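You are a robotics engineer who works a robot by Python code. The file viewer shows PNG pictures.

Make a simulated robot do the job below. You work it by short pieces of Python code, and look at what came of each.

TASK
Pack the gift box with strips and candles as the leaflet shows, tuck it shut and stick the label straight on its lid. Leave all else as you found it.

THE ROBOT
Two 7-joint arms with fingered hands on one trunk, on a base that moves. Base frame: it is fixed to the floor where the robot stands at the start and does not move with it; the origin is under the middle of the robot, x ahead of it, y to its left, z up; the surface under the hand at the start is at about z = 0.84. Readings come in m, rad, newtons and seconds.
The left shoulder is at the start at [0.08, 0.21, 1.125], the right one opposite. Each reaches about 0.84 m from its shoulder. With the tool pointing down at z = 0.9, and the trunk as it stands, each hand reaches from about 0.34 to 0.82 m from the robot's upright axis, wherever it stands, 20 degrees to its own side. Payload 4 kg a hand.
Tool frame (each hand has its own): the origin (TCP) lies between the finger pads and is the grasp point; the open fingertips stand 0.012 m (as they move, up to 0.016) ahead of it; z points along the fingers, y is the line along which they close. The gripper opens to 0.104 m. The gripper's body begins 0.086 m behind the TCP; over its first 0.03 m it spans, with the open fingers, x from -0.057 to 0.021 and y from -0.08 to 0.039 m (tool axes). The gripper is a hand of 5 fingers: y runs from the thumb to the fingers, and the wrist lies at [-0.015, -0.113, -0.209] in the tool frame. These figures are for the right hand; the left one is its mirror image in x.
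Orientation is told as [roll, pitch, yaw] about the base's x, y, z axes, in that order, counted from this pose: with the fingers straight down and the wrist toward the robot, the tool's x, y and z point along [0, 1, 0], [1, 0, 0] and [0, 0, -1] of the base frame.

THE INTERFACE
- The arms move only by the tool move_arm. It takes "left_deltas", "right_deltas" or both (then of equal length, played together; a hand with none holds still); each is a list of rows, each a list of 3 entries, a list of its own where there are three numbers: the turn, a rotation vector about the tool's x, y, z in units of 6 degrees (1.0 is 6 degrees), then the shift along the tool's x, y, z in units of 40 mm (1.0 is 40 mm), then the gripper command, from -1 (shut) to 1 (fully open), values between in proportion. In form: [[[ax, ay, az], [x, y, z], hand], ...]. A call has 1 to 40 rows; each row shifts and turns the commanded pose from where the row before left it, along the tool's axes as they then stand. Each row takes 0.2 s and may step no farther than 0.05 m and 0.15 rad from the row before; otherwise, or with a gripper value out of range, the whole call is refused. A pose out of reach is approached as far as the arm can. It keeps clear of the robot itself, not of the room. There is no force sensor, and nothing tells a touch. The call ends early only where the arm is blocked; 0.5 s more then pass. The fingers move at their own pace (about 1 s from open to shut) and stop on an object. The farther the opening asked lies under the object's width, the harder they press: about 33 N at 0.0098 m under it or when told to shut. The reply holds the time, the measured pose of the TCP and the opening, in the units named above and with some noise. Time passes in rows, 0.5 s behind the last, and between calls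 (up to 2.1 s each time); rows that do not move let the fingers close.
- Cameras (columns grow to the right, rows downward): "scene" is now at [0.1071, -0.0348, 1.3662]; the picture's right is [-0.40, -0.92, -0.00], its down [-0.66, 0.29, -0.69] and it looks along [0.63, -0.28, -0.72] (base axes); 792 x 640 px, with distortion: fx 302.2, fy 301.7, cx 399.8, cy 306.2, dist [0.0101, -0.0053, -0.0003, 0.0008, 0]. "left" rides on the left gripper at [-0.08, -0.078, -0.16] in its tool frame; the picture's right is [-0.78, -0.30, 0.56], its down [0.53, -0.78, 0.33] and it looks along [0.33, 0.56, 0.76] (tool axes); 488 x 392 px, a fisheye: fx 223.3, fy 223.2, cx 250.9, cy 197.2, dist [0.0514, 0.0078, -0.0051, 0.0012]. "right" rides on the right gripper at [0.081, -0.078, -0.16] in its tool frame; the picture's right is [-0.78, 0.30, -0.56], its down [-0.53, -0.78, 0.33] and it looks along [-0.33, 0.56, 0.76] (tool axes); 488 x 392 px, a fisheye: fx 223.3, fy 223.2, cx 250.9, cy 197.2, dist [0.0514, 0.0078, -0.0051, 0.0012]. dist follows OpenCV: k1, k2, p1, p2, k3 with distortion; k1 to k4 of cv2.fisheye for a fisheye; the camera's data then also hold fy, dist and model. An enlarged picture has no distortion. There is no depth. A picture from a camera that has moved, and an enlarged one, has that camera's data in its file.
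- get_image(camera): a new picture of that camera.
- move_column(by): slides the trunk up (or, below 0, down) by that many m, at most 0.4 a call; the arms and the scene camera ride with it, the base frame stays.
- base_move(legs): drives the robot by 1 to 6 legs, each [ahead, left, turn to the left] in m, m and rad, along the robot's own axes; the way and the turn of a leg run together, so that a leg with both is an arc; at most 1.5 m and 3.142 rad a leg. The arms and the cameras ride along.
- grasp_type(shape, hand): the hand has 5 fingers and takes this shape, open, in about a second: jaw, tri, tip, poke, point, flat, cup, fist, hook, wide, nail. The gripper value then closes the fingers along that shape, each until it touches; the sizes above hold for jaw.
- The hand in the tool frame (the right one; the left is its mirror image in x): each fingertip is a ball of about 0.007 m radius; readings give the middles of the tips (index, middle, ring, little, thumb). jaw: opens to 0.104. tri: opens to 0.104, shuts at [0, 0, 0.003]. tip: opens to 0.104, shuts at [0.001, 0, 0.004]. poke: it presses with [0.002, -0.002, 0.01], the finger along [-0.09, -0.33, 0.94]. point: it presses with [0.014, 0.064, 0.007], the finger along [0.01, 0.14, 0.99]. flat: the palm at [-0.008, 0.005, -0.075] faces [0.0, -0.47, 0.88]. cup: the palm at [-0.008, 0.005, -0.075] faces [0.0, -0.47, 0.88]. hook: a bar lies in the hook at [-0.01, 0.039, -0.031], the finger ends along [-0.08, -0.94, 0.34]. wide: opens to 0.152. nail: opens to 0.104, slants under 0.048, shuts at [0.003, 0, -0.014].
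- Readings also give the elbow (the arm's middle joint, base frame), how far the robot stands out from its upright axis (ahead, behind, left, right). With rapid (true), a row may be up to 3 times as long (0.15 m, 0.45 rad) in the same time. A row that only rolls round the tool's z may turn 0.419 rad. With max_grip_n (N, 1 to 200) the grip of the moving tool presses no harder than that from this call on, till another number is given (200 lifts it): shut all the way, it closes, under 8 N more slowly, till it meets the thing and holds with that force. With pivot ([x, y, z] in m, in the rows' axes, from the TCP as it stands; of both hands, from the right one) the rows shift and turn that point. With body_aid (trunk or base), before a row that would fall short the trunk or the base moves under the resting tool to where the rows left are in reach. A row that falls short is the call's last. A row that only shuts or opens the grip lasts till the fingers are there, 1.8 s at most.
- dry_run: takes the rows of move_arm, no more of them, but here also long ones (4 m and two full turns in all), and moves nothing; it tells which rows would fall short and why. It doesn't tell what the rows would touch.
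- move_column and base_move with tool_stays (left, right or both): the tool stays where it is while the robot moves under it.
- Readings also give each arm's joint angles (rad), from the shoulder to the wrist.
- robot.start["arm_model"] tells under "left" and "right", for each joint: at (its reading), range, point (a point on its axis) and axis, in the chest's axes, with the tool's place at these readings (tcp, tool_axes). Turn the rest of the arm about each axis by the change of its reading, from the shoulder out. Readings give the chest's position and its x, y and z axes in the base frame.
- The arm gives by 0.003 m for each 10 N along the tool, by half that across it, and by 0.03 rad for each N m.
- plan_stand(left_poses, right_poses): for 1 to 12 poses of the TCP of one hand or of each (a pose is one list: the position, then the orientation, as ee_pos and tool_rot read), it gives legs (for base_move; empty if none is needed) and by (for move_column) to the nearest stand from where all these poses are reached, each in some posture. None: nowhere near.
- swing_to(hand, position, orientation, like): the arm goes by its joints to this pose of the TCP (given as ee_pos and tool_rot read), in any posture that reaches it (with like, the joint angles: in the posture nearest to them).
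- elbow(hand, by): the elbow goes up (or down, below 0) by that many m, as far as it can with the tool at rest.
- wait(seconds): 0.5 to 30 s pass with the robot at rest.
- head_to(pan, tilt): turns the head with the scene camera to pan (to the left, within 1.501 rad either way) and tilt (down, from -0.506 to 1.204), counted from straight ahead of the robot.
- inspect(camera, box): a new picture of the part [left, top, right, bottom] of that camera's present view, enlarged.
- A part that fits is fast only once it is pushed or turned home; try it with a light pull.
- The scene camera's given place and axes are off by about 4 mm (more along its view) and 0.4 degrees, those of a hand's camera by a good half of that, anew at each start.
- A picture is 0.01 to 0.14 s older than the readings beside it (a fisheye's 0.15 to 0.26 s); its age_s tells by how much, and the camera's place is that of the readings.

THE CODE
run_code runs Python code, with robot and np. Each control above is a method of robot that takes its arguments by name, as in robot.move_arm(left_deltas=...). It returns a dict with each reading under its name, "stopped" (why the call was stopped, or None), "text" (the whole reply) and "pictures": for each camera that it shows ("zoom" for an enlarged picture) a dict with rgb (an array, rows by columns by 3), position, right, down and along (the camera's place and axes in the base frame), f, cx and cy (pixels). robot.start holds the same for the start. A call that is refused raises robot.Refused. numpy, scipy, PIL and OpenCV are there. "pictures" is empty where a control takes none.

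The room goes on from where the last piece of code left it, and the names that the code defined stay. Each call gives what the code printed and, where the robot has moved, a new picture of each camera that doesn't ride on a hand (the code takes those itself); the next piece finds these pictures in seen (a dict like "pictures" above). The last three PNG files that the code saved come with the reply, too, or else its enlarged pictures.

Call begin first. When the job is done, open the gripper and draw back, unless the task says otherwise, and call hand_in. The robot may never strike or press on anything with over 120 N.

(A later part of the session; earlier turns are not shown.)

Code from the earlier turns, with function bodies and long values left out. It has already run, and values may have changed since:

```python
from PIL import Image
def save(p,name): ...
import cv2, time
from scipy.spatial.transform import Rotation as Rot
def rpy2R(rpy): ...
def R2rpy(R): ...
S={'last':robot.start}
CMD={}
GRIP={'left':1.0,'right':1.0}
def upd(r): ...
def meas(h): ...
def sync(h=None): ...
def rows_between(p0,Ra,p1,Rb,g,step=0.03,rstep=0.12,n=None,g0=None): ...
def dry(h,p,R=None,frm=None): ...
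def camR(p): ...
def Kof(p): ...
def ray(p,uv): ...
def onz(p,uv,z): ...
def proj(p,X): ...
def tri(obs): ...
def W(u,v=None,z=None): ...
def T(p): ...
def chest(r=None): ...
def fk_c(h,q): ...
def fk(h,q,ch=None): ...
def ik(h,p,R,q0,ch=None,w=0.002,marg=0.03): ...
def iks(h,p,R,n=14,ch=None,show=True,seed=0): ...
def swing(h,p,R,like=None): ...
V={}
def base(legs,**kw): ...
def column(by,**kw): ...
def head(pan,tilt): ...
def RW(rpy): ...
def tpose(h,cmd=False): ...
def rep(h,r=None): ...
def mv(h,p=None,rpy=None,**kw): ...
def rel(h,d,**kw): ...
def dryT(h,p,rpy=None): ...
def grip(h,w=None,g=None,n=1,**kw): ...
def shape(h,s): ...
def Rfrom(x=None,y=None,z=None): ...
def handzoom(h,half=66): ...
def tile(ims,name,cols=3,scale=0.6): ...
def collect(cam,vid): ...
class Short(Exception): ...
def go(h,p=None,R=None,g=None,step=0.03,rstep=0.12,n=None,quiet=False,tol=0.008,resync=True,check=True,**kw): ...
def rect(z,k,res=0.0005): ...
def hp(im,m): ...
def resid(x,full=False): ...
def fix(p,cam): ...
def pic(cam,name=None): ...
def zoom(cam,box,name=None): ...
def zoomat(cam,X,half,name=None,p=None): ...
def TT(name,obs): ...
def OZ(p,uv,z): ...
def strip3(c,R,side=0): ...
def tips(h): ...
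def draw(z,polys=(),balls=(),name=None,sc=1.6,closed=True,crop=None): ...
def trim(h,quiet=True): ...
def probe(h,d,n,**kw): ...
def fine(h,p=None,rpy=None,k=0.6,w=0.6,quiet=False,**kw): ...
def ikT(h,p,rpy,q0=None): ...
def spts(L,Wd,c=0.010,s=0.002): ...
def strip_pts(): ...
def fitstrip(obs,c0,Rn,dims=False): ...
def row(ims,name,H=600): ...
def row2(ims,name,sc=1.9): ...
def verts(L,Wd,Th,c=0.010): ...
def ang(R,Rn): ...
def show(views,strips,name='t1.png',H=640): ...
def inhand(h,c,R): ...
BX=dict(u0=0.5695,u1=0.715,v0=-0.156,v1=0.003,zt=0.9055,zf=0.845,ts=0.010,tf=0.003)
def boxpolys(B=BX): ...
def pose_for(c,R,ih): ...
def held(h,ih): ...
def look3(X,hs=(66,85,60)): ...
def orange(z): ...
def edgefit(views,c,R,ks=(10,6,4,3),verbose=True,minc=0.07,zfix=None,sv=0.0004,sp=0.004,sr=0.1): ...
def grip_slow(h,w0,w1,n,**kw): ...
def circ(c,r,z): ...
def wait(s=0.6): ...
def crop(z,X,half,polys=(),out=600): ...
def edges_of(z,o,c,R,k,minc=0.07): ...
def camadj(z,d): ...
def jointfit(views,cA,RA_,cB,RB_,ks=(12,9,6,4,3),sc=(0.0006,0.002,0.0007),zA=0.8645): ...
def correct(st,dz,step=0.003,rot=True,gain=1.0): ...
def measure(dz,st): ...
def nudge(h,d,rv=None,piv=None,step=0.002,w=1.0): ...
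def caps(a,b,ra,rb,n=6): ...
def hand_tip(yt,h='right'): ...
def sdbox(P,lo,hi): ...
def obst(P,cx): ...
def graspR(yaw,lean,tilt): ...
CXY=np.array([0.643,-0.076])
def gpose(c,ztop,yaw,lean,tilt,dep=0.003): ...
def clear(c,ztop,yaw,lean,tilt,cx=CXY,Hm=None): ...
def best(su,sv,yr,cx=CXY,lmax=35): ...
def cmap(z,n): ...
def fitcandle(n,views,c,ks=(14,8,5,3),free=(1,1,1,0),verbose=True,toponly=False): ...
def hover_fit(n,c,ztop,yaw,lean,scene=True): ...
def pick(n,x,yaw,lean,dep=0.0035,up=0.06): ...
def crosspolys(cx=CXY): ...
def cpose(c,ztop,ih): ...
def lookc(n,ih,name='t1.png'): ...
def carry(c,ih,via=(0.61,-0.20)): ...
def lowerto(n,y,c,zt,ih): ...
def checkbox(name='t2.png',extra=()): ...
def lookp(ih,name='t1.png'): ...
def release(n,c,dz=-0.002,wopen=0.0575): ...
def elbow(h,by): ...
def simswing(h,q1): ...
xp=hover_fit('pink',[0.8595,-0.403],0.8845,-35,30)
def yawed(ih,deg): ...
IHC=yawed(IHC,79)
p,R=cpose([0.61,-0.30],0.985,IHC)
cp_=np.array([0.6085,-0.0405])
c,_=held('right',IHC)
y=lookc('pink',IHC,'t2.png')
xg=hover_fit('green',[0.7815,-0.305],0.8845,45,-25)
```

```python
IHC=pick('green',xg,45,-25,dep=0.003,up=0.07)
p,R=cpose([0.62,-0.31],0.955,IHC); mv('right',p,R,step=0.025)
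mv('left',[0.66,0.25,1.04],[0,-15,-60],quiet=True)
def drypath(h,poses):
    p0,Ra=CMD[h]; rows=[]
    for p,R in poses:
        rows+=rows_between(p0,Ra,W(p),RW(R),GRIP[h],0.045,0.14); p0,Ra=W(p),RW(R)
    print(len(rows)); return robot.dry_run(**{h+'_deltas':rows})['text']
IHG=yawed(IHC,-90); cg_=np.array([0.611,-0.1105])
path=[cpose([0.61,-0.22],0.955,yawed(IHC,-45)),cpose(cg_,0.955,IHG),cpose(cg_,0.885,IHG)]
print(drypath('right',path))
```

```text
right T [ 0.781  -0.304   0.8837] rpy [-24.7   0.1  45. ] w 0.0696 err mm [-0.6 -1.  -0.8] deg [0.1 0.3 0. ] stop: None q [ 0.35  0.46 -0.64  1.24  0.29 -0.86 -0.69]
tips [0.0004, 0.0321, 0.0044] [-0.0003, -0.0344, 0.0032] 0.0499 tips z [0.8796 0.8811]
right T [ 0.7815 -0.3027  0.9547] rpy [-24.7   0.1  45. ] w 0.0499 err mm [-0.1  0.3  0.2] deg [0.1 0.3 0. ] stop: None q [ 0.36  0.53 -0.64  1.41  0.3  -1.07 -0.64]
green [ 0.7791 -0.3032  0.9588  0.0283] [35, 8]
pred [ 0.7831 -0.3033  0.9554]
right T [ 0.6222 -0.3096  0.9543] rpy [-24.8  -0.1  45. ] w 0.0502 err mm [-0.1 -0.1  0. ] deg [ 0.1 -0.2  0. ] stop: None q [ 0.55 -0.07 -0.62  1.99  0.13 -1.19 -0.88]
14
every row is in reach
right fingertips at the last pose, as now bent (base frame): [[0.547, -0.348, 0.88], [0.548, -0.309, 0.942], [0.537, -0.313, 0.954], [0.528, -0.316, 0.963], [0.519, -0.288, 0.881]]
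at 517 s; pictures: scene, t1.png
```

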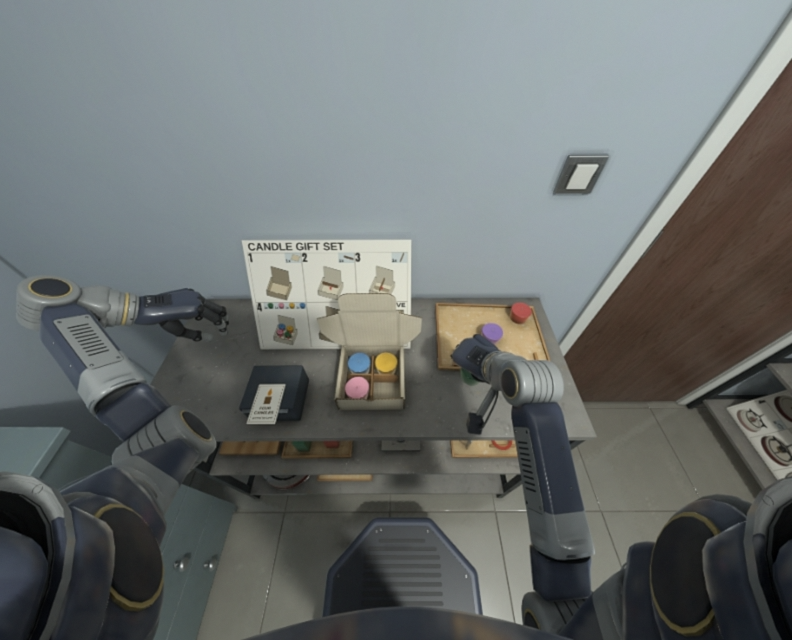

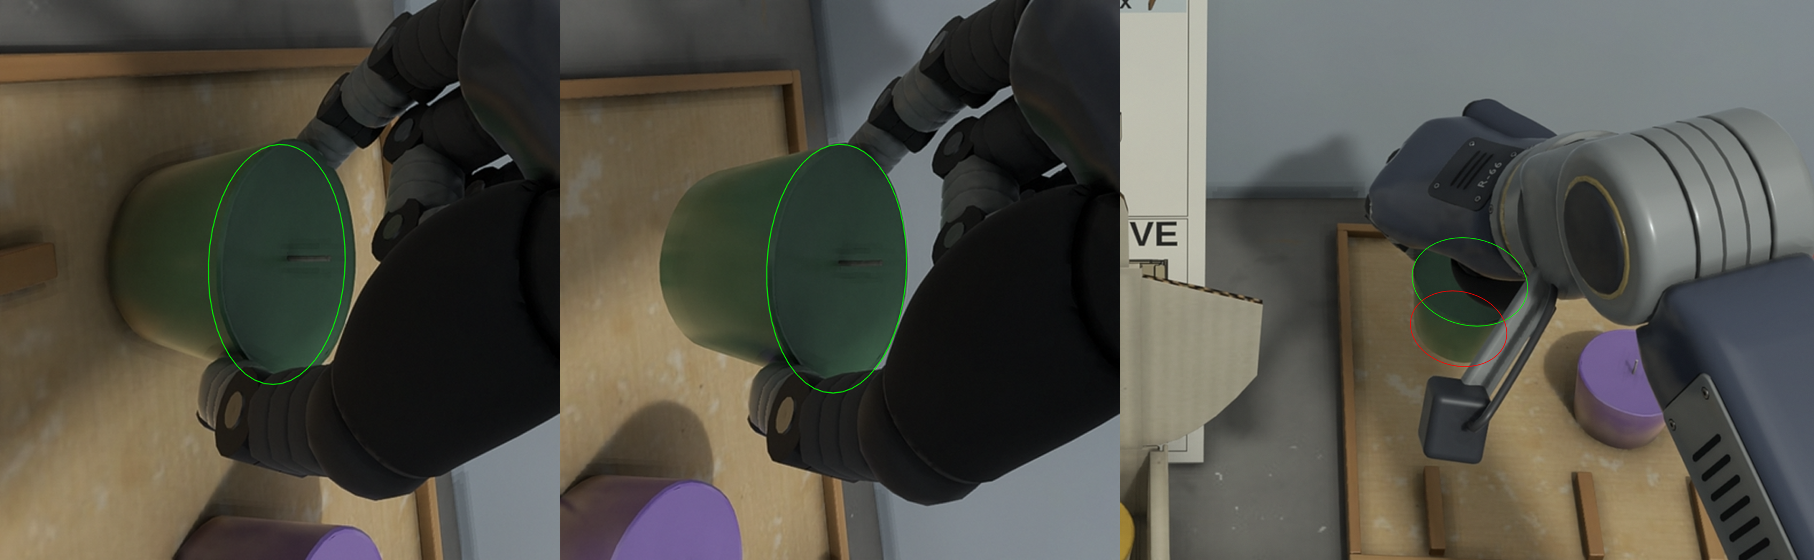

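```python
tp=tips('right'); cm=0.5*(tp[0]+tp[4])+[0.0005,0,0.0045]; IHC=inhand('right',cm,np.eye(3)); IHG=yawed(IHC,-90)
p,R=cpose([0.61,-0.22],0.96,yawed(IHC,-45)); mv('right',p,R,step=0.02,rstep=0.1)
p,R=cpose(cg_,0.957,IHG); mv('right',p,R,step=0.02,rstep=0.1); fine('right',quiet=True)
p,R=cpose(cg_,0.902,IHG); fine('right',p,R,step=0.008,quiet=True); fine('right',w=1.0)
y=lookc('green',IHG,'t2.png'); print(tips('right')[[0,4]])
```

```text
right T [ 0.609  -0.2179  0.9591] rpy [-25.   -0.3  -0.1] w 0.0503 err mm [-1.2  0.5  0.6] deg [-0.3 -0.4 -0. ] stop: None q [ 0.02  0.35 -0.94  1.7  -0.48 -1.76  0.63]
right T [ 0.6159 -0.1108  0.9559] rpy [-24.6   0.5 -45. ] w 0.0499 err mm [ 3.6 -1.3  0.4] deg [ 0.3  0.2 -0. ] stop: None q [-0.86  0.83  0.03  0.82 -0.72 -2.01  1.29]
right T [ 0.611  -0.1094  0.9014] rpy [-24.8   0.1 -45.2] w 0.0498 err mm [-1.3  0.1  0.9] deg [-0.   0.  -0.2] stop: None q [-0.87  0.81  0.05  0.68 -0.69 -1.88  1.41]
green [ 0.6102 -0.1108  0.9029  0.0283] [23, 14, 13]
pred [ 0.6097 -0.1104  0.9029] offset from cross mm [-35.3 -35.1]
[[ 0.6317 -0.133   0.8975]
 [ 0.5858 -0.0859  0.8984]]
at 526 s; pictures: scene, t2.png
```

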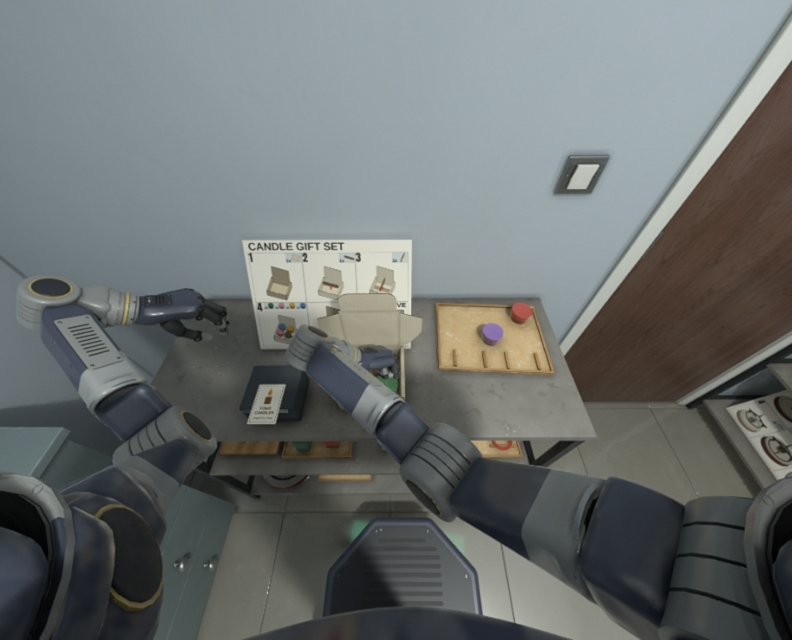

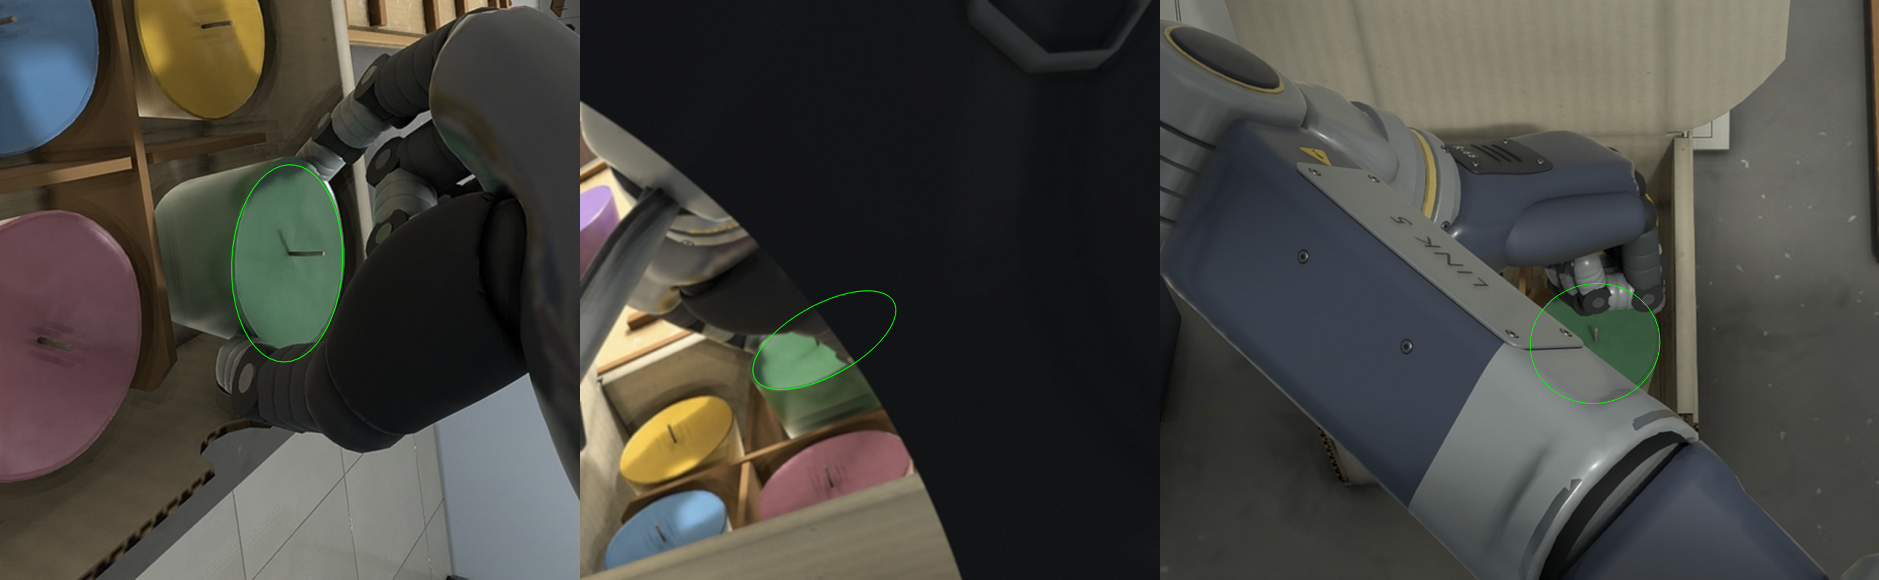

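```python
nudge('right',[0.001,-0.0003,-0.006],step=0.003); c,_=held('right',IHG)
nudge('right',[0,0,0.8865-c[2]],step=0.003); c,_=held('right',IHG); print(c,tips('right')[[0,4]])
z=zoomat('right',c,85)
nudge('right',[0,0,-0.002],step=0.002,w=0.5)
grip_slow('right',0.048,0.0575,3); wait(0.8); print('w',S['last']['right_gripper_width'])
nudge('right',[0,0,0.014],step=0.004,w=0)
nudge('right',[0.004,0.004,0.035],step=0.012,w=0.7)
row([z,zoomat('right',c,85)],'t1.png')
```

```text
right T [ 0.6131 -0.1095  0.8945] rpy [-24.8   0.1 -45.2] w 0.0498 err mm [-0.2  0.3 -0. ] deg [-0.   0.  -0.2] stop: None q [-0.87  0.81  0.05  0.65 -0.69 -1.86  1.42]
right T [ 0.6126 -0.1102  0.8852] rpy [-24.8   0.1 -45.2] w 0.0498 err mm [-0.7 -0.4  0.2] deg [-0.   0.  -0.2] stop: None q [-0.87  0.81  0.05  0.62 -0.68 -1.84  1.44]
[ 0.6113 -0.1112  0.8867] [[ 0.6333 -0.1338  0.8813]
 [ 0.5883 -0.0868  0.8822]]
right T [ 0.6128 -0.1099  0.8823] rpy [-24.8   0.1 -45.2] w 0.0498 err mm [-0.5 -0.1 -0.7] deg [-0.   0.  -0.2] stop: None q [-0.87  0.82  0.05  0.6  -0.68 -1.83  1.45]
w 0.059
right T [ 0.6117 -0.11    0.8966] rpy [-24.6   0.1 -45.2] w 0.059 err mm [-1.6 -0.2 -0.4] deg [ 0.  -0.  -0.2] stop: None q [-0.87  0.81  0.04  0.66 -0.69 -1.87  1.42]
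right T [ 0.6147 -0.1065  0.9317] rpy [-24.8   0.1 -45.2] w 0.059 err mm [-2.6 -0.6 -0.3] deg [-0.   0.  -0.2] stop: None q [-0.87  0.84  0.03  0.74 -0.7  -1.95  1.36]
at 536 s; pictures: scene, t1.png
```

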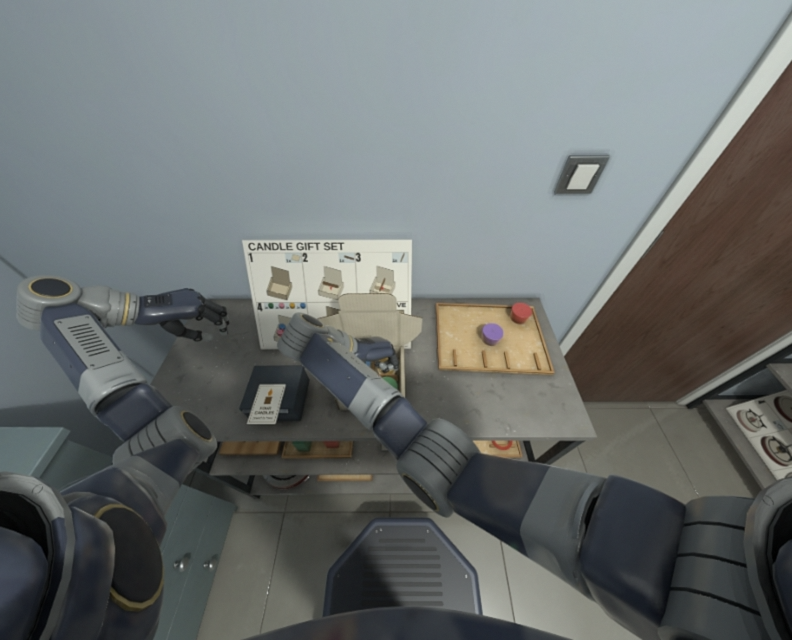

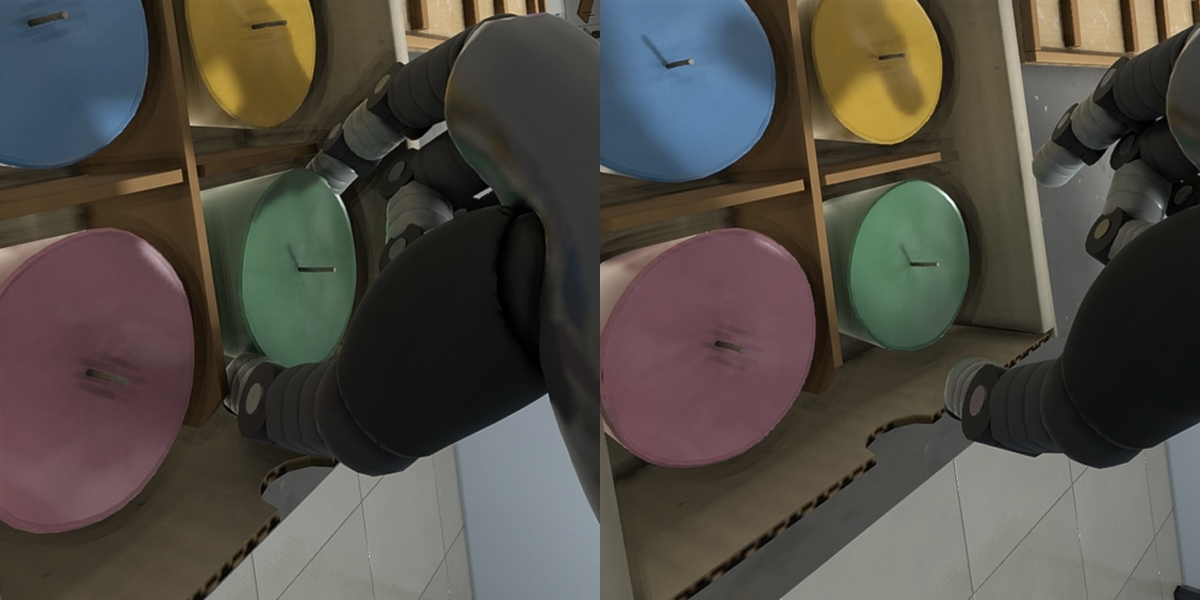

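```python
mv('right',[0.61,-0.125,0.965],graspR(-30,-15,0),step=0.015)
mv('right',[0.60,-0.17,1.0],graspR(0,10,0),quiet=True)
grip('right',0.01,quiet=True)
mv('right',[0.655,-0.13,1.0],graspR(0,25,0)); wait(1.0)
V['k1']=zoomat('right',[0.643,-0.075,0.885],100,'z1.png'); print(T(V['k1']['position']))
mv('right',[0.62,-0.33,1.02],[0,-10,30]); wait(1.0)
V['k2']=zoomat('scene',[0.643,-0.075,0.885],66,'z2.png')
V['k3']=zoomat('scene',[0.70,-0.075,1.0],95,'z3.png')
```

```text
right T [ 0.6112 -0.1254  0.9649] rpy [-15.2   0.  -29.6] w 0.059 err mm [ 1.2 -0.4 -0.1] deg [-0.2  0.1  0.4] stop: None q [-0.83  0.58 -0.04  1.3  -0.7  -1.9   1.07]
right T [ 0.6557 -0.1288  0.999 ] rpy [25.2  0.1  0.1] w 0.0119 err mm [ 0.7  1.2 -1. ] deg [0.2 0.1 0.1] stop: None q [-0.54  0.26  0.14  1.78  0.05 -1.28  0.54]
[ 0.5776 -0.1236  1.1803]
right T [ 0.6186 -0.3328  1.0213] rpy [ -0.1 -10.   29.9] w 0.0119 err mm [-1.4 -2.8  1.3] deg [-0.1 -0.  -0.1] stop: None q [-0.1   0.11  0.36  2.05  0.51 -1.53 -0.65]
at 546 s; pictures: scene, z1.png, z2.png, z3.png
```

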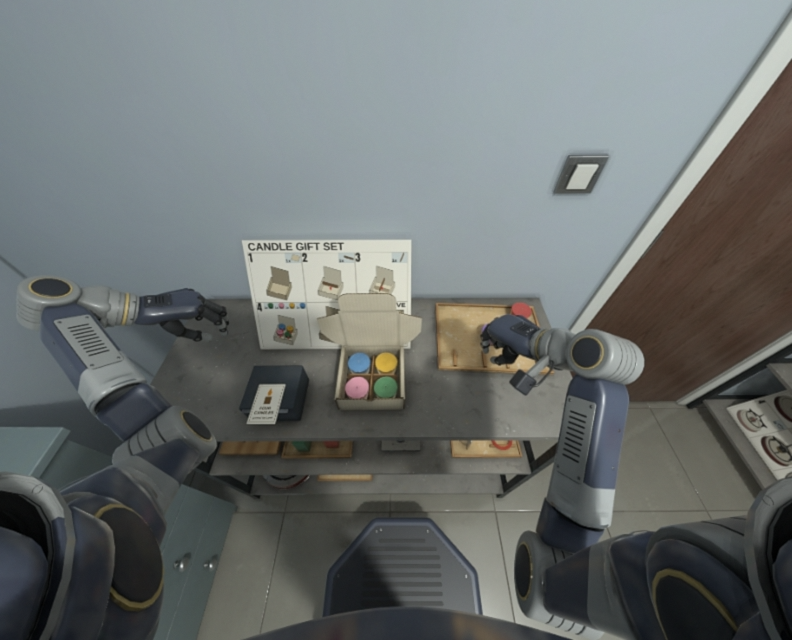

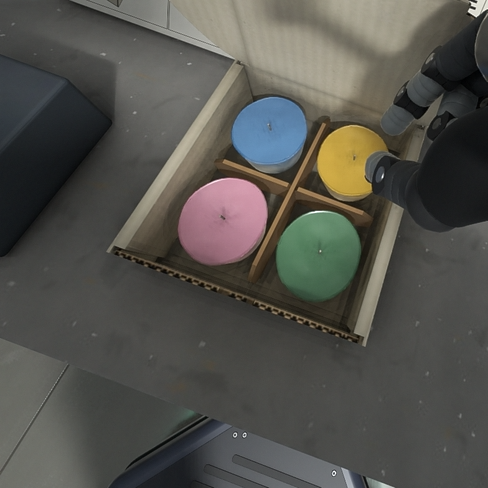

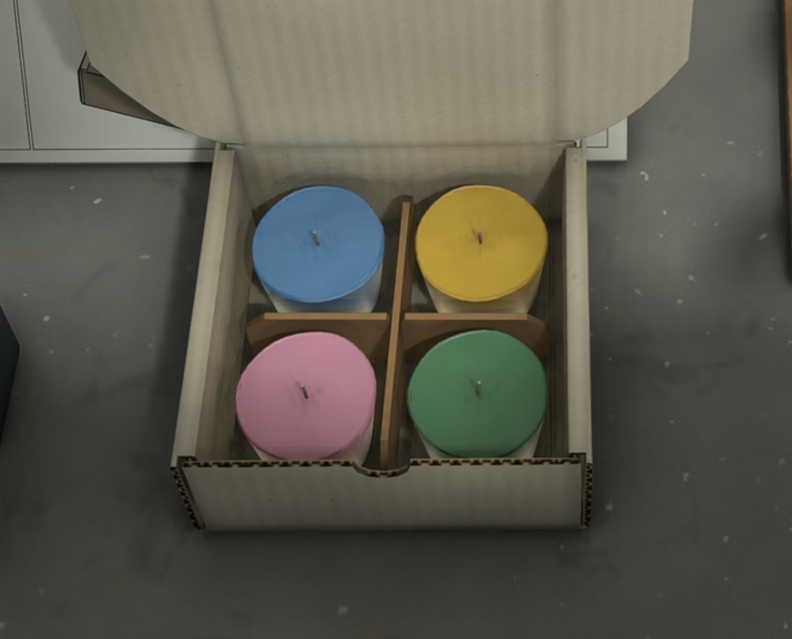

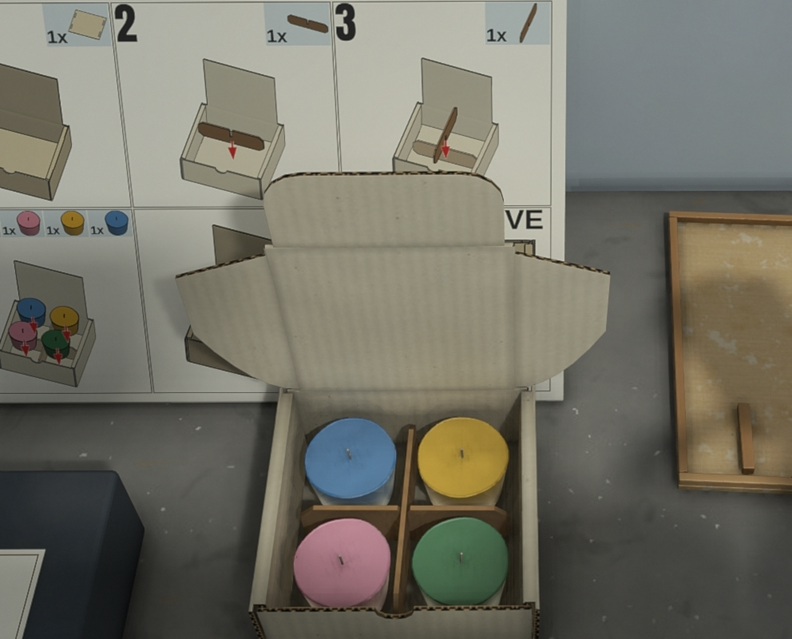

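```python
def ortho(z,o,a,b,wa,wb,res=0.00025,grid=0.01):
    """picture of the plane o + s*a (right) + t*b (up), s in +-wa, t in +-wb"""
    s=np.arange(-wa,wa,res);t=np.arange(wb,-wb,-res); P=np.array(o)+s[None,:,None]*np.array(a)+t[:,None,None]*np.array(b)
    uv=proj(z,W(P.reshape(-1,3))).reshape(len(t),len(s),2).astype('float32')
    im=cv2.remap(np.asarray(z['rgb']).astype('uint8'),uv[...,0],uv[...,1],cv2.INTER_CUBIC)
    if grid:
        for g in np.arange(-np.floor(wa/grid),np.floor(wa/grid)+1):
            for h_ in np.arange(-np.floor(wb/grid),np.floor(wb/grid)+1):
                cv2.circle(im,(int(round((g*grid+wa)/res)),int(round((wb-h_*grid)/res))),2 if (g==0 or h_==0) else 1,(255,0,0),-1)
    return im
B=V['k2']
print('corners',OZ(B,[(172,467),(592,464),(216,143),(586,141)],0.9055))
print('inner',OZ(B,[(196,456),(568,452),(235,151),(565,149)],0.9055))
print('strip ends',OZ(B,[(264,316),(527,316),(406,203),(385,440)],0.885))
for n,c in dict(blue=[0.68,-0.04],pink=[0.61,-0.04],green=[0.611,-0.111]).items(): fitcandle(n,[V['k1'],B],np.r_[c,0.883],free=(1,1,1,0))
print('wicks',OZ(B,[(317,245),(480,244),(306,398),(478,394)],0.8825))
row([ortho(B,[0.644,-0.076,0.9055],[0,-1,0],[1,0,0],0.09,0.09),ortho(B,[0.644,-0.076,0.883],[0,-1,0],[1,0,0],0.09,0.09)],'t1.png',720)
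Image.fromarray(ortho(V['a_box'],[0.7125,-0.0765,1.0055],[0,-1,0],[0,0,1],0.14,0.11,0.0003)).save('t2.png')
```

```text
corners [[ 0.57    0.0033  0.9055]
 [ 0.5715 -0.1558  0.9055]
 [ 0.7159  0.0053  0.9055]
 [ 0.7171 -0.1544  0.9055]]
inner [[ 0.5744 -0.0052  0.9055]
 [ 0.5762 -0.1467  0.9055]
 [ 0.7119 -0.0034  0.9055]
 [ 0.713  -0.1453  0.9055]]
strip ends [[ 0.6443 -0.0207  0.885 ]
 [ 0.6445 -0.1297  0.885 ]
 [ 0.6986 -0.0763  0.885 ]
 [ 0.5903 -0.0745  0.885 ]]
blue [ 0.6783 -0.0393  0.887   0.0283] [47, 43]
pink [ 0.6096 -0.0411  0.8854  0.0283] [53, 44]
green [ 0.6112 -0.1097  0.8806  0.0283] [72, 44]
wicks [[ 0.6793 -0.0392  0.8825]
 [ 0.6799 -0.109   0.8825]
 [ 0.6092 -0.0412  0.8825]
 [ 0.611  -0.1104  0.8825]]
at 546 s; pictures: t1.png, t2.png
```

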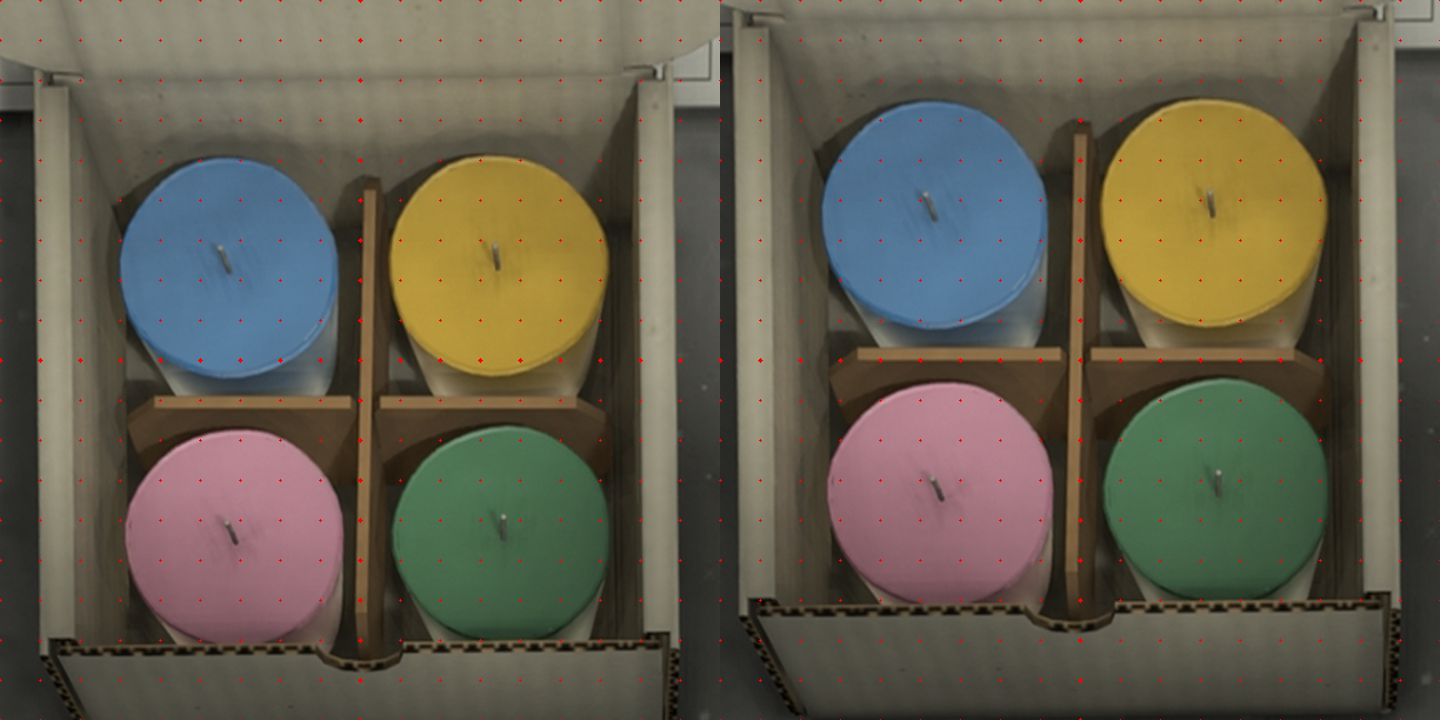

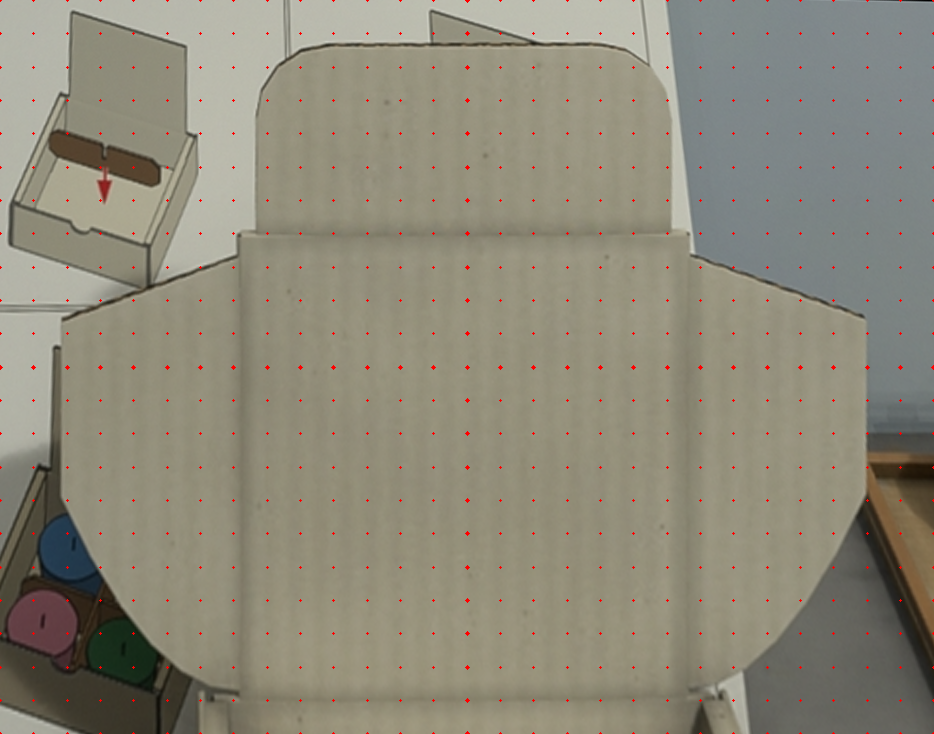

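```python
HU=0.7152; HZ=0.9055; HV=-0.0745; LW=0.0675; LL=0.139; FL=0.056
RsR=Rfrom(y=[1,0,0],z=[0,1,0]); RsL=Rfrom(y=[1,0,0],z=[0,-1,0])
def wingpt(side,phi,r=0.04,z=0.995,off=0.0085):
    a=np.radians(phi); d=np.array([-np.sin(a),side*np.cos(a),0]); n=np.array([np.cos(a),side*np.sin(a),0])
    return np.array([HU,HV+side*LW,z])+r*d+off*n
qL=[0.8,0.6,-0.9,1.7,0.4,-1.5,0.3]
ikT('left',[HU,HV,1.032],[0,0,0],qL); ikT('left',[HU,HV,1.13],[0,0,0],qL); ikT('right',[HU,HV,1.032],[0,0,0],[0.5,0.6,-0.9,1.7,0.2,-1.5,0.3]); ikT('right',[HU,HV,1.13],[0,0,0],[0.5,0.6,-0.9,1.7,0.2,-1.5,0.3])
for phi in(-10,60,130):
    ikT('right',np.round(wingpt(-1,phi)-RsR@[0,0.032,0.0036],3).tolist(),RsR,[0.6,0.3,-0.5,1.3,1.2,-0.8,-0.3])
    ikT('left',np.round(wingpt(1,phi)-RsL@[0,0.032,0.0036],3).tolist(),RsL,[0.6,0.3,-0.5,1.3,1.2,-0.8,-0.3])
rep('left');rep('right')
```

```text
left [0.7152, -0.0745, 1.032] [0, 0, 0] q [ 0.32  0.74 -0.96  1.64  0.2  -1.55  0.71] e 0.0 mm 0.0 deg elbow [0.43 0.14 1.1 ]
left [0.7152, -0.0745, 1.13] [0, 0, 0] q [ 0.25  0.97 -0.84  1.68  0.36 -1.79  0.72] e 0.0 mm 0.0 deg elbow [0.48 0.14 1.15]
right [0.7152, -0.0745, 1.032] [0, 0, 0] q [-0.17  0.87 -0.83  1.32  0.1  -1.56  0.95] e 0.0 mm 0.0 deg elbow [ 0.47 -0.33  1.12]
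right [0.7152, -0.0745, 1.13] [0, 0, 0] q [-0.21  1.07 -0.75  1.36  0.2  -1.77  0.89] e 0.0 mm 0.0 deg elbow [ 0.5  -0.32  1.17]
right [0.699, -0.184, 0.995]  q [ 0.46  0.21 -0.46  1.15  1.83 -0.97 -0.28] e 0.0 mm 0.0 deg elbow [ 0.29 -0.39  1.03]
left [0.699, 0.035, 0.995]  q [ 0.7   0.36 -0.32  0.96  1.74 -1.36 -0.27] e 0.0 mm 0.0 deg elbow [0.32 0.12 1.04]
right [0.653, -0.173, 0.995]  q [ 0.57  0.04 -0.51  1.31  1.74 -1.   -0.26] e 0.0 mm 0.0 deg elbow [ 0.24 -0.36  1.03]
left [0.653, 0.024, 0.995]  q [ 0.8   0.2  -0.34  1.16  1.67 -1.41 -0.23] e 0.0 mm 0.0 deg elbow [0.28 0.1  1.03]
right [0.647, -0.126, 0.995]  q [ 0.49  0.02 -0.59  1.33  1.78 -0.85 -0.29] e 0.0 mm 0.0 deg elbow [ 0.24 -0.36  1.03]
left [0.647, -0.023, 0.995]  q [ 0.74  0.11 -0.37  1.25  1.67 -1.31 -0.22] e 0.0 mm 0.0 deg elbow [0.26 0.08 1.03]
left T [0.6603 0.2508 1.0391] rpy [ -0.3 -15.  -59.9] w 0.0182 err mm [ 0.3  0.8 -0.9] deg [-0.2  0.3  0. ] stop: None q [ 0.7   0.8   0.17  1.09  0.85 -2.02 -1.51]
right T [ 0.6187 -0.3327  1.0217] rpy [ 0.1 -9.8 30. ] w 0.0119 err mm [-1.3 -2.7  1.7] deg [-0.   0.2 -0. ] stop: None q [-0.1   0.12  0.36  2.05  0.51 -1.53 -0.64]
at 546 s; pictures: none, as the robot has not moved
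```

```python
mv('left',[0.66,0.15,1.10],[0,-15,-25],quiet=True)
shape('left','jaw'); grip('left',0.03,quiet=True)
mv('left',[0.70,0.0,1.135],[0,-3,0])
fine('left',[HU,HV,1.125],[0,0,0]); fine('left')
grip('right',0.05,quiet=True)
pR=wingpt(-1,-12)-RsR@[0,0.032,0.0036]; print(pR)
mv('right',[0.68,-0.30,1.0],RsR); wait(0.7)
row([zoomat('left',[HU,HV,1.08],90),zoomat('right',[HU,-0.12,1.03],90),zoomat('scene',[HU,HV,1.03],90)],'t1.png')
```

```text
left jaw 0.0958 [[-0.0056, 0.0583, 0.0035], [0.0112, 0.0558, 0.0051], [0.0269, 0.0548, 0.0016], [0.0428, 0.0475, -0.0136], [-0.0004, -0.0594, 0.0017]]
left T [0.7016 0.0002 1.1353] rpy [-0.1 -2.6  0.2] w 0.0298 err mm [1.6 0.2 0.3] deg [-0.1  0.4  0.2] stop: None q [ 0.01  0.7  -0.19  1.86  0.   -1.86  0.18]
left T [ 0.7148 -0.0759  1.125 ] rpy [-0.1 -0.2  0.1] w 0.0298 err mm [-0.4 -1.4  0. ] deg [-0.1 -0.2  0.1] stop: None q [-0.15  0.76 -0.24  1.7  -0.06 -1.84  0.35]
left T [ 0.7154 -0.0748  1.1245] rpy [-0.1 -0.2  0.2] w 0.0298 err mm [ 0.2 -0.3 -0.5] deg [-0.1 -0.2  0.2] stop: None q [-0.15  0.76 -0.24  1.7  -0.06 -1.83  0.35]
[ 0.6998 -0.183   0.995 ]
right T [ 0.6801 -0.2978  0.9973] rpy [90.1  0.  -0.2] w 0.0499 err mm [ 0.1  2.2 -2.7] deg [ 0.1 -0.  -0.2] stop: None q [-0.09  0.28  0.72  1.13  1.4  -1.5  -0.23]
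at 561 s; pictures: scene, t1.png
```

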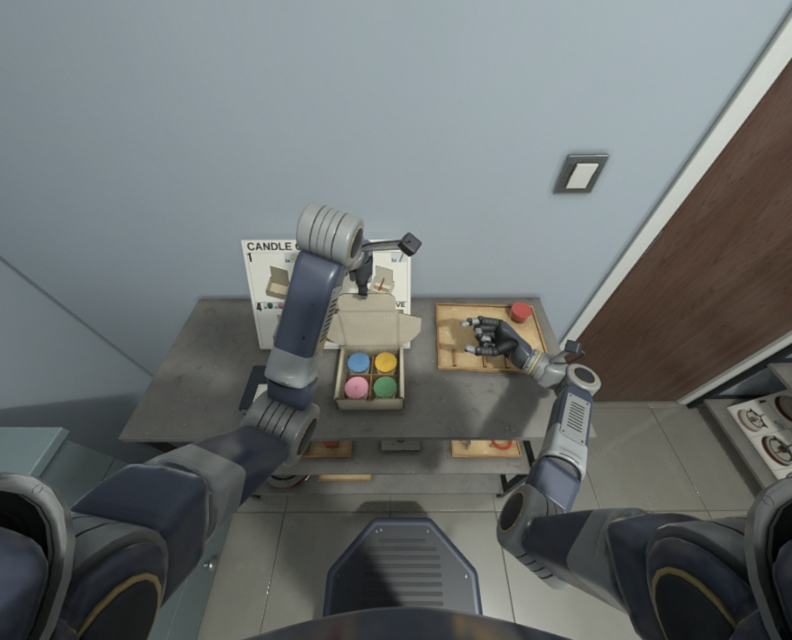

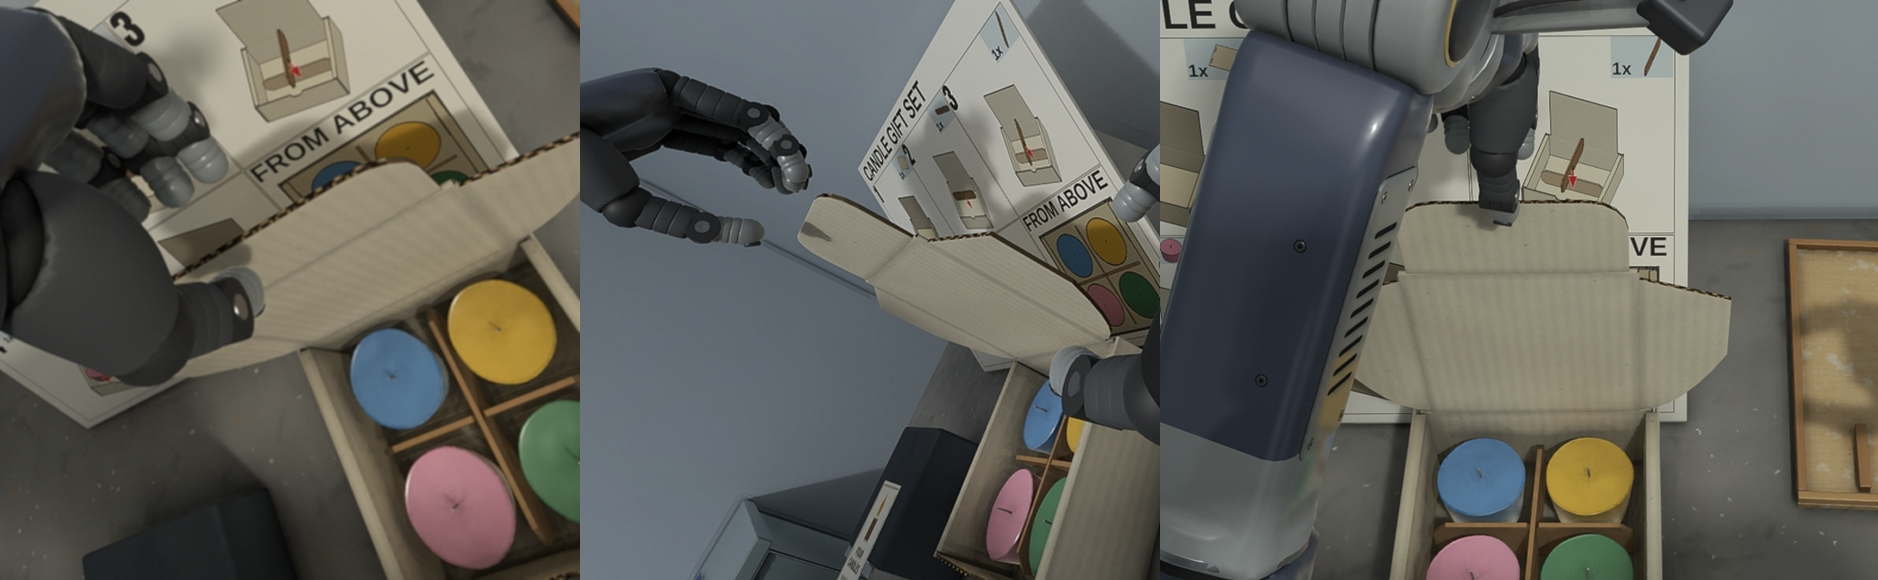

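```python
BYAW=0.6
WING=np.array([(0.002,0),(0.003,0.008),(0.008,0.016),(0.018,0.027),(0.036,0.041),(0.06,0.053),(0.113,0.053),(0.133,0)])
FLAP=np.array([(-0.0625,0),(-0.0625,0.036),(-0.061,0.044),(-0.0566,0.0505),(-0.05,0.0548),(-0.0425,0.056),(0.0425,0.056),(0.05,0.0548),(0.0566,0.0505),(0.061,0.044),(0.0625,0.036),(0.0625,0)])
def lidframe(th):
    Rb=Rot.from_euler('z',BYAW,degrees=True).as_matrix(); a=np.radians(th)
    return np.array([HU,HV,HZ]),Rb@[-np.cos(a),0,np.sin(a)],Rb@[0,1,0],Rb@[-np.sin(a),0,-np.cos(a)]   # hinge, along lid, left, inner normal
def lidpolys(th=90,pl=0,pr=0,ps=0):
    o,s,v,n=lidframe(th); P=[np.array([o+LW*v,o+LW*v+LL*s,o-LW*v+LL*s,o-LW*v])]
    for side,ph in((1,pl),(-1,pr)):
        a=np.radians(ph); d=side*v*np.cos(a)+n*np.sin(a); P.append(o+side*LW*v+WING[:,:1]*s+WING[:,1:]*d)
    a=np.radians(ps); d=s*np.cos(a)+n*np.sin(a); P.append(o+LL*s+FLAP[:,:1]*v+FLAP[:,1:]*d); return P
def lidviews(*ang_,X=None,cams=('left','right','scene'),hs=(100,95,90),name='t1.png',ov=True):
    X=[0.70,HV,1.0] if X is None else X
    hh=dict(zip(('left','right','scene'),hs)); vs=[zoomat(c,X,hh[c]) for c in cams]; row([draw(z,lidpolys(*ang_) if ov else []) for z in vs],name,700); return vs
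vs=lidviews(90,X=[0.70,HV,1.03])
```

```text
at 561 s; pictures: t1.png
```

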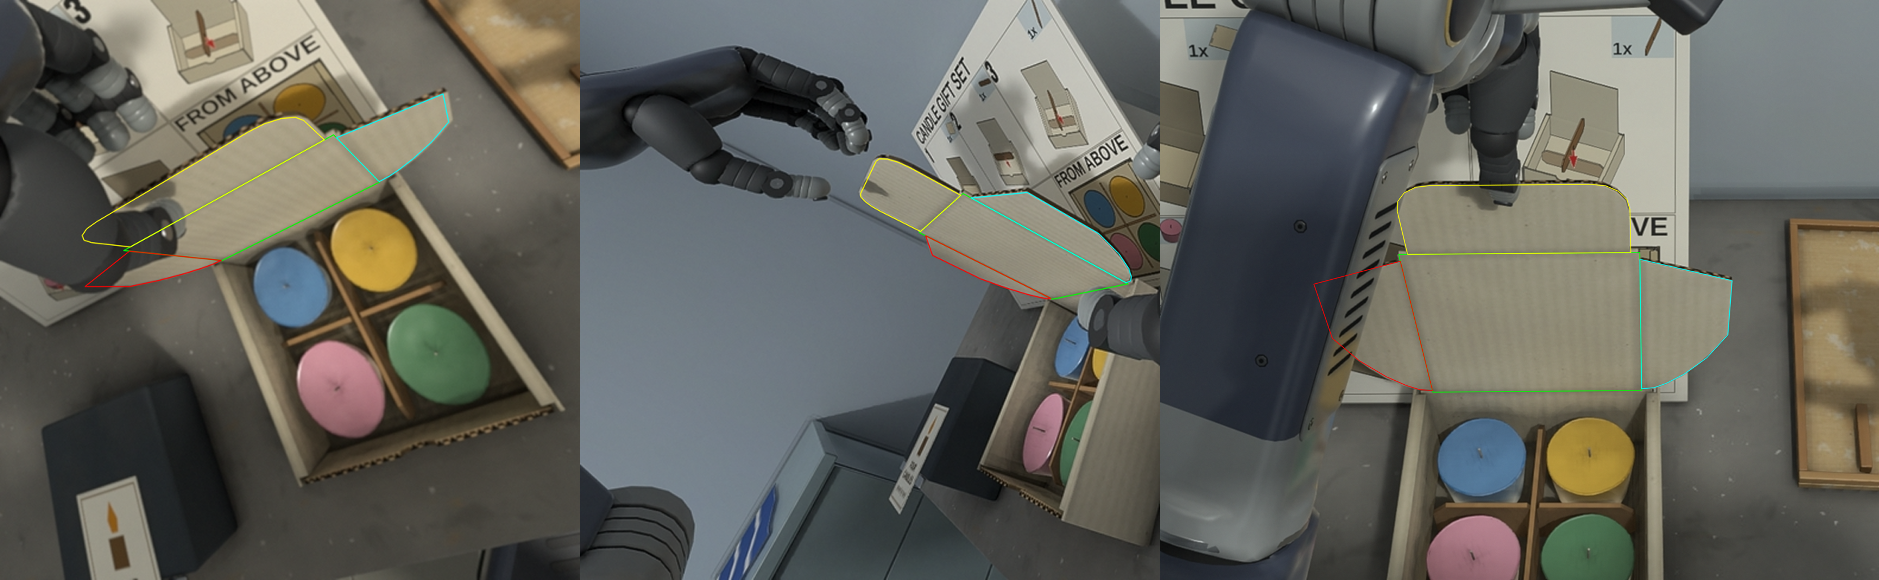

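```python
HU=0.716
fine('left',[HU+0.0005,HV,1.034],[0,0,0.6],step=0.012); fine('left',quiet=True)
grip('left',0.012,quiet=True); grip('left',g=-1,max_grip_n=8); print(S['last']['left_fingertips'])
fine('right',pR+[0,-0.03,0],RsR,step=0.02,quiet=True); fine('right',pR,RsR,step=0.008)
vs=lidviews(90)
```

```text
left T [ 0.7161 -0.0754  1.0345] rpy [0.1 0.  0.7] w 0.0298 err mm [-0.4 -0.9  0.5] deg [0.1 0.  0.1] stop: None q [-0.14  0.55 -0.26  1.66 -0.11 -1.58  0.38]
left T [ 0.7152 -0.0756  1.0344] rpy [ 0.1 -0.1  0.5] w 0.0051 err mm [-1.3 -1.1  0.4] deg [ 0.1 -0.1 -0.1] stop: None q [-0.13  0.54 -0.26  1.65 -0.11 -1.58  0.38]
[[-0.0059, 0.0059, 0.0027], [0.0117, 0.0052, 0.0037], [0.0281, 0.0048, 0.001], [0.0433, 0.0052, -0.0119], [0.0001, -0.0085, 0.0023]]
right T [ 0.7009 -0.1836  0.9958] rpy [89.9  0.1  0. ] w 0.0499 err mm [ 1.1 -0.7  0.8] deg [-0.1  0.1  0. ] stop: None q [-0.39  0.22  0.63  1.17  1.54 -1.13 -0.24]
at 572 s; pictures: scene, t1.png
```

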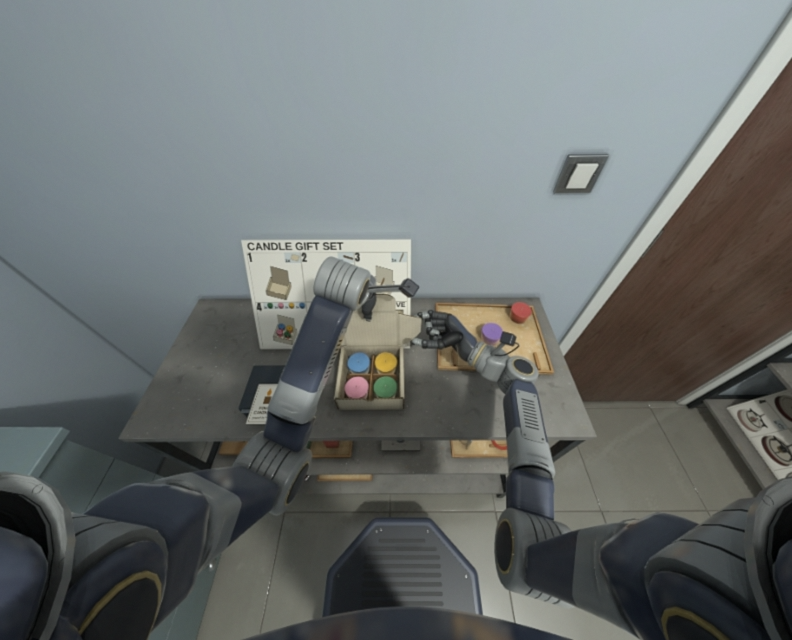

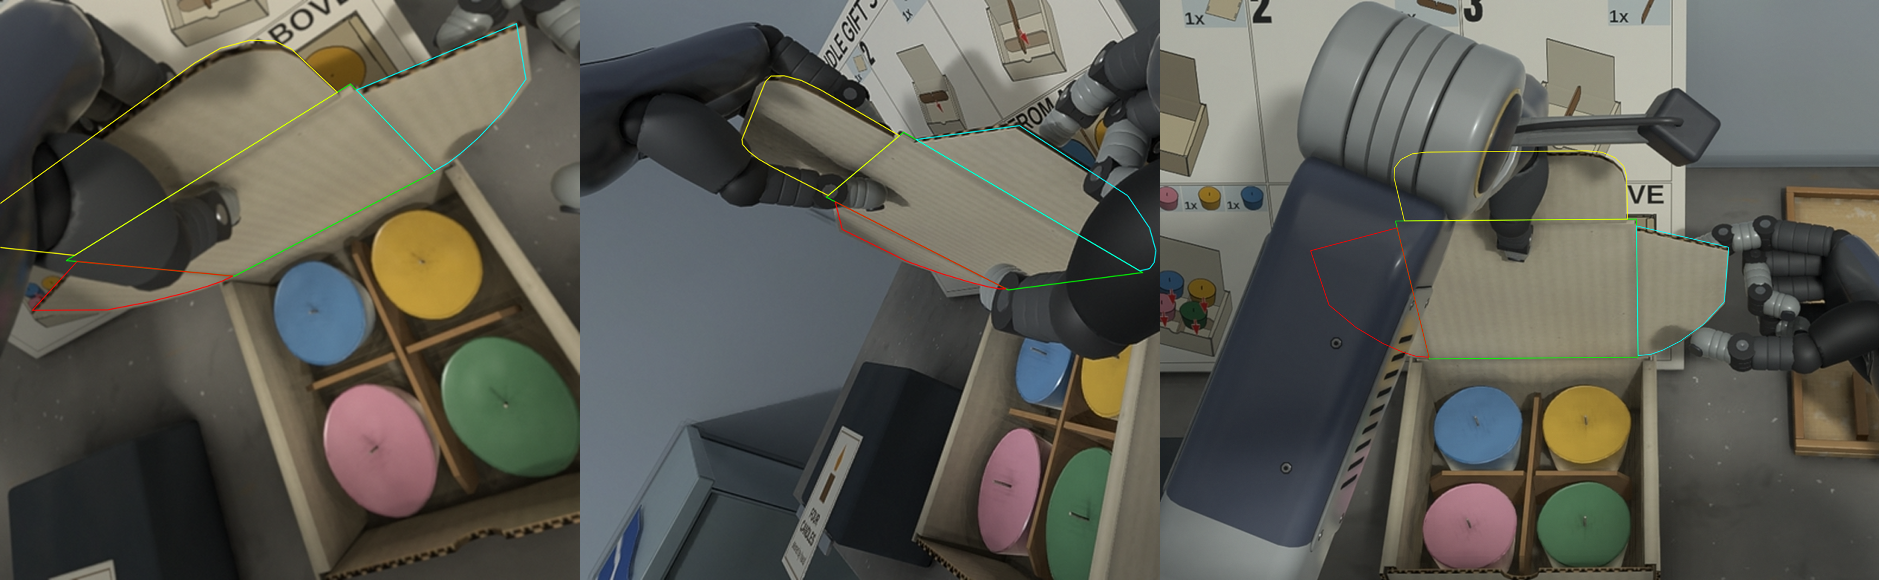

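```python
def path(h,poses,step=0.008,rstep=0.08,w=0.7,quiet=False,tol=0.008,**kw):
    p0,Ra=CMD[h]; rows=[]
    for p,R in poses:
        rows+=rows_between(p0,Ra,W(p),RW(R),GRIP[h],step,rstep); p0,Ra=W(p),RW(R)
    if len(rows)<=40:
        t=robot.dry_run(**{h+'_deltas':rows})['text']
        if not t.startswith('every row is in reach'): raise Short('dry run: '+t)
    for i in range(0,len(rows),40):
        r=upd(robot.move_arm(**{h+'_deltas':rows[i:i+40]},**kw))
        if r['stopped']: break
    CMD[h]=(p0,Ra); st_=r['stopped']
    if st_ or np.linalg.norm(meas(h)[0]-p0)>tol: rep(h); sync(h); raise Short(str(st_)+r['text'][:300])
    if w: wait(w)
    if not quiet: rep(h)
def sweep(side,a0,a1,**kw):
    h,R=('right',RsR) if side<0 else ('left',RsL)
    n=max(1,int(np.ceil(abs(a1-a0)/8))); path(h,[(wingpt(side,a)-R@[0,0.032,0.0036],R) for a in np.linspace(a0,a1,n+1)[1:]],**kw)
    print('index',S['last'][h+'_fingertips'][0])
sweep(-1,-12,50); vs=lidviews(90,0,50)
```

```text
right T [ 0.6604 -0.1807  0.9953] rpy [89.9  0.1 -0.3] w 0.0504 err mm [ 1.6 -2.9  0.3] deg [-0.1  0.1 -0.3] stop: None q [-0.47  0.06  0.6   1.32  1.65 -1.06 -0.24]
index [-0.0003, 0.0309, 0.0046]
at 575 s; pictures: scene, t1.png
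```

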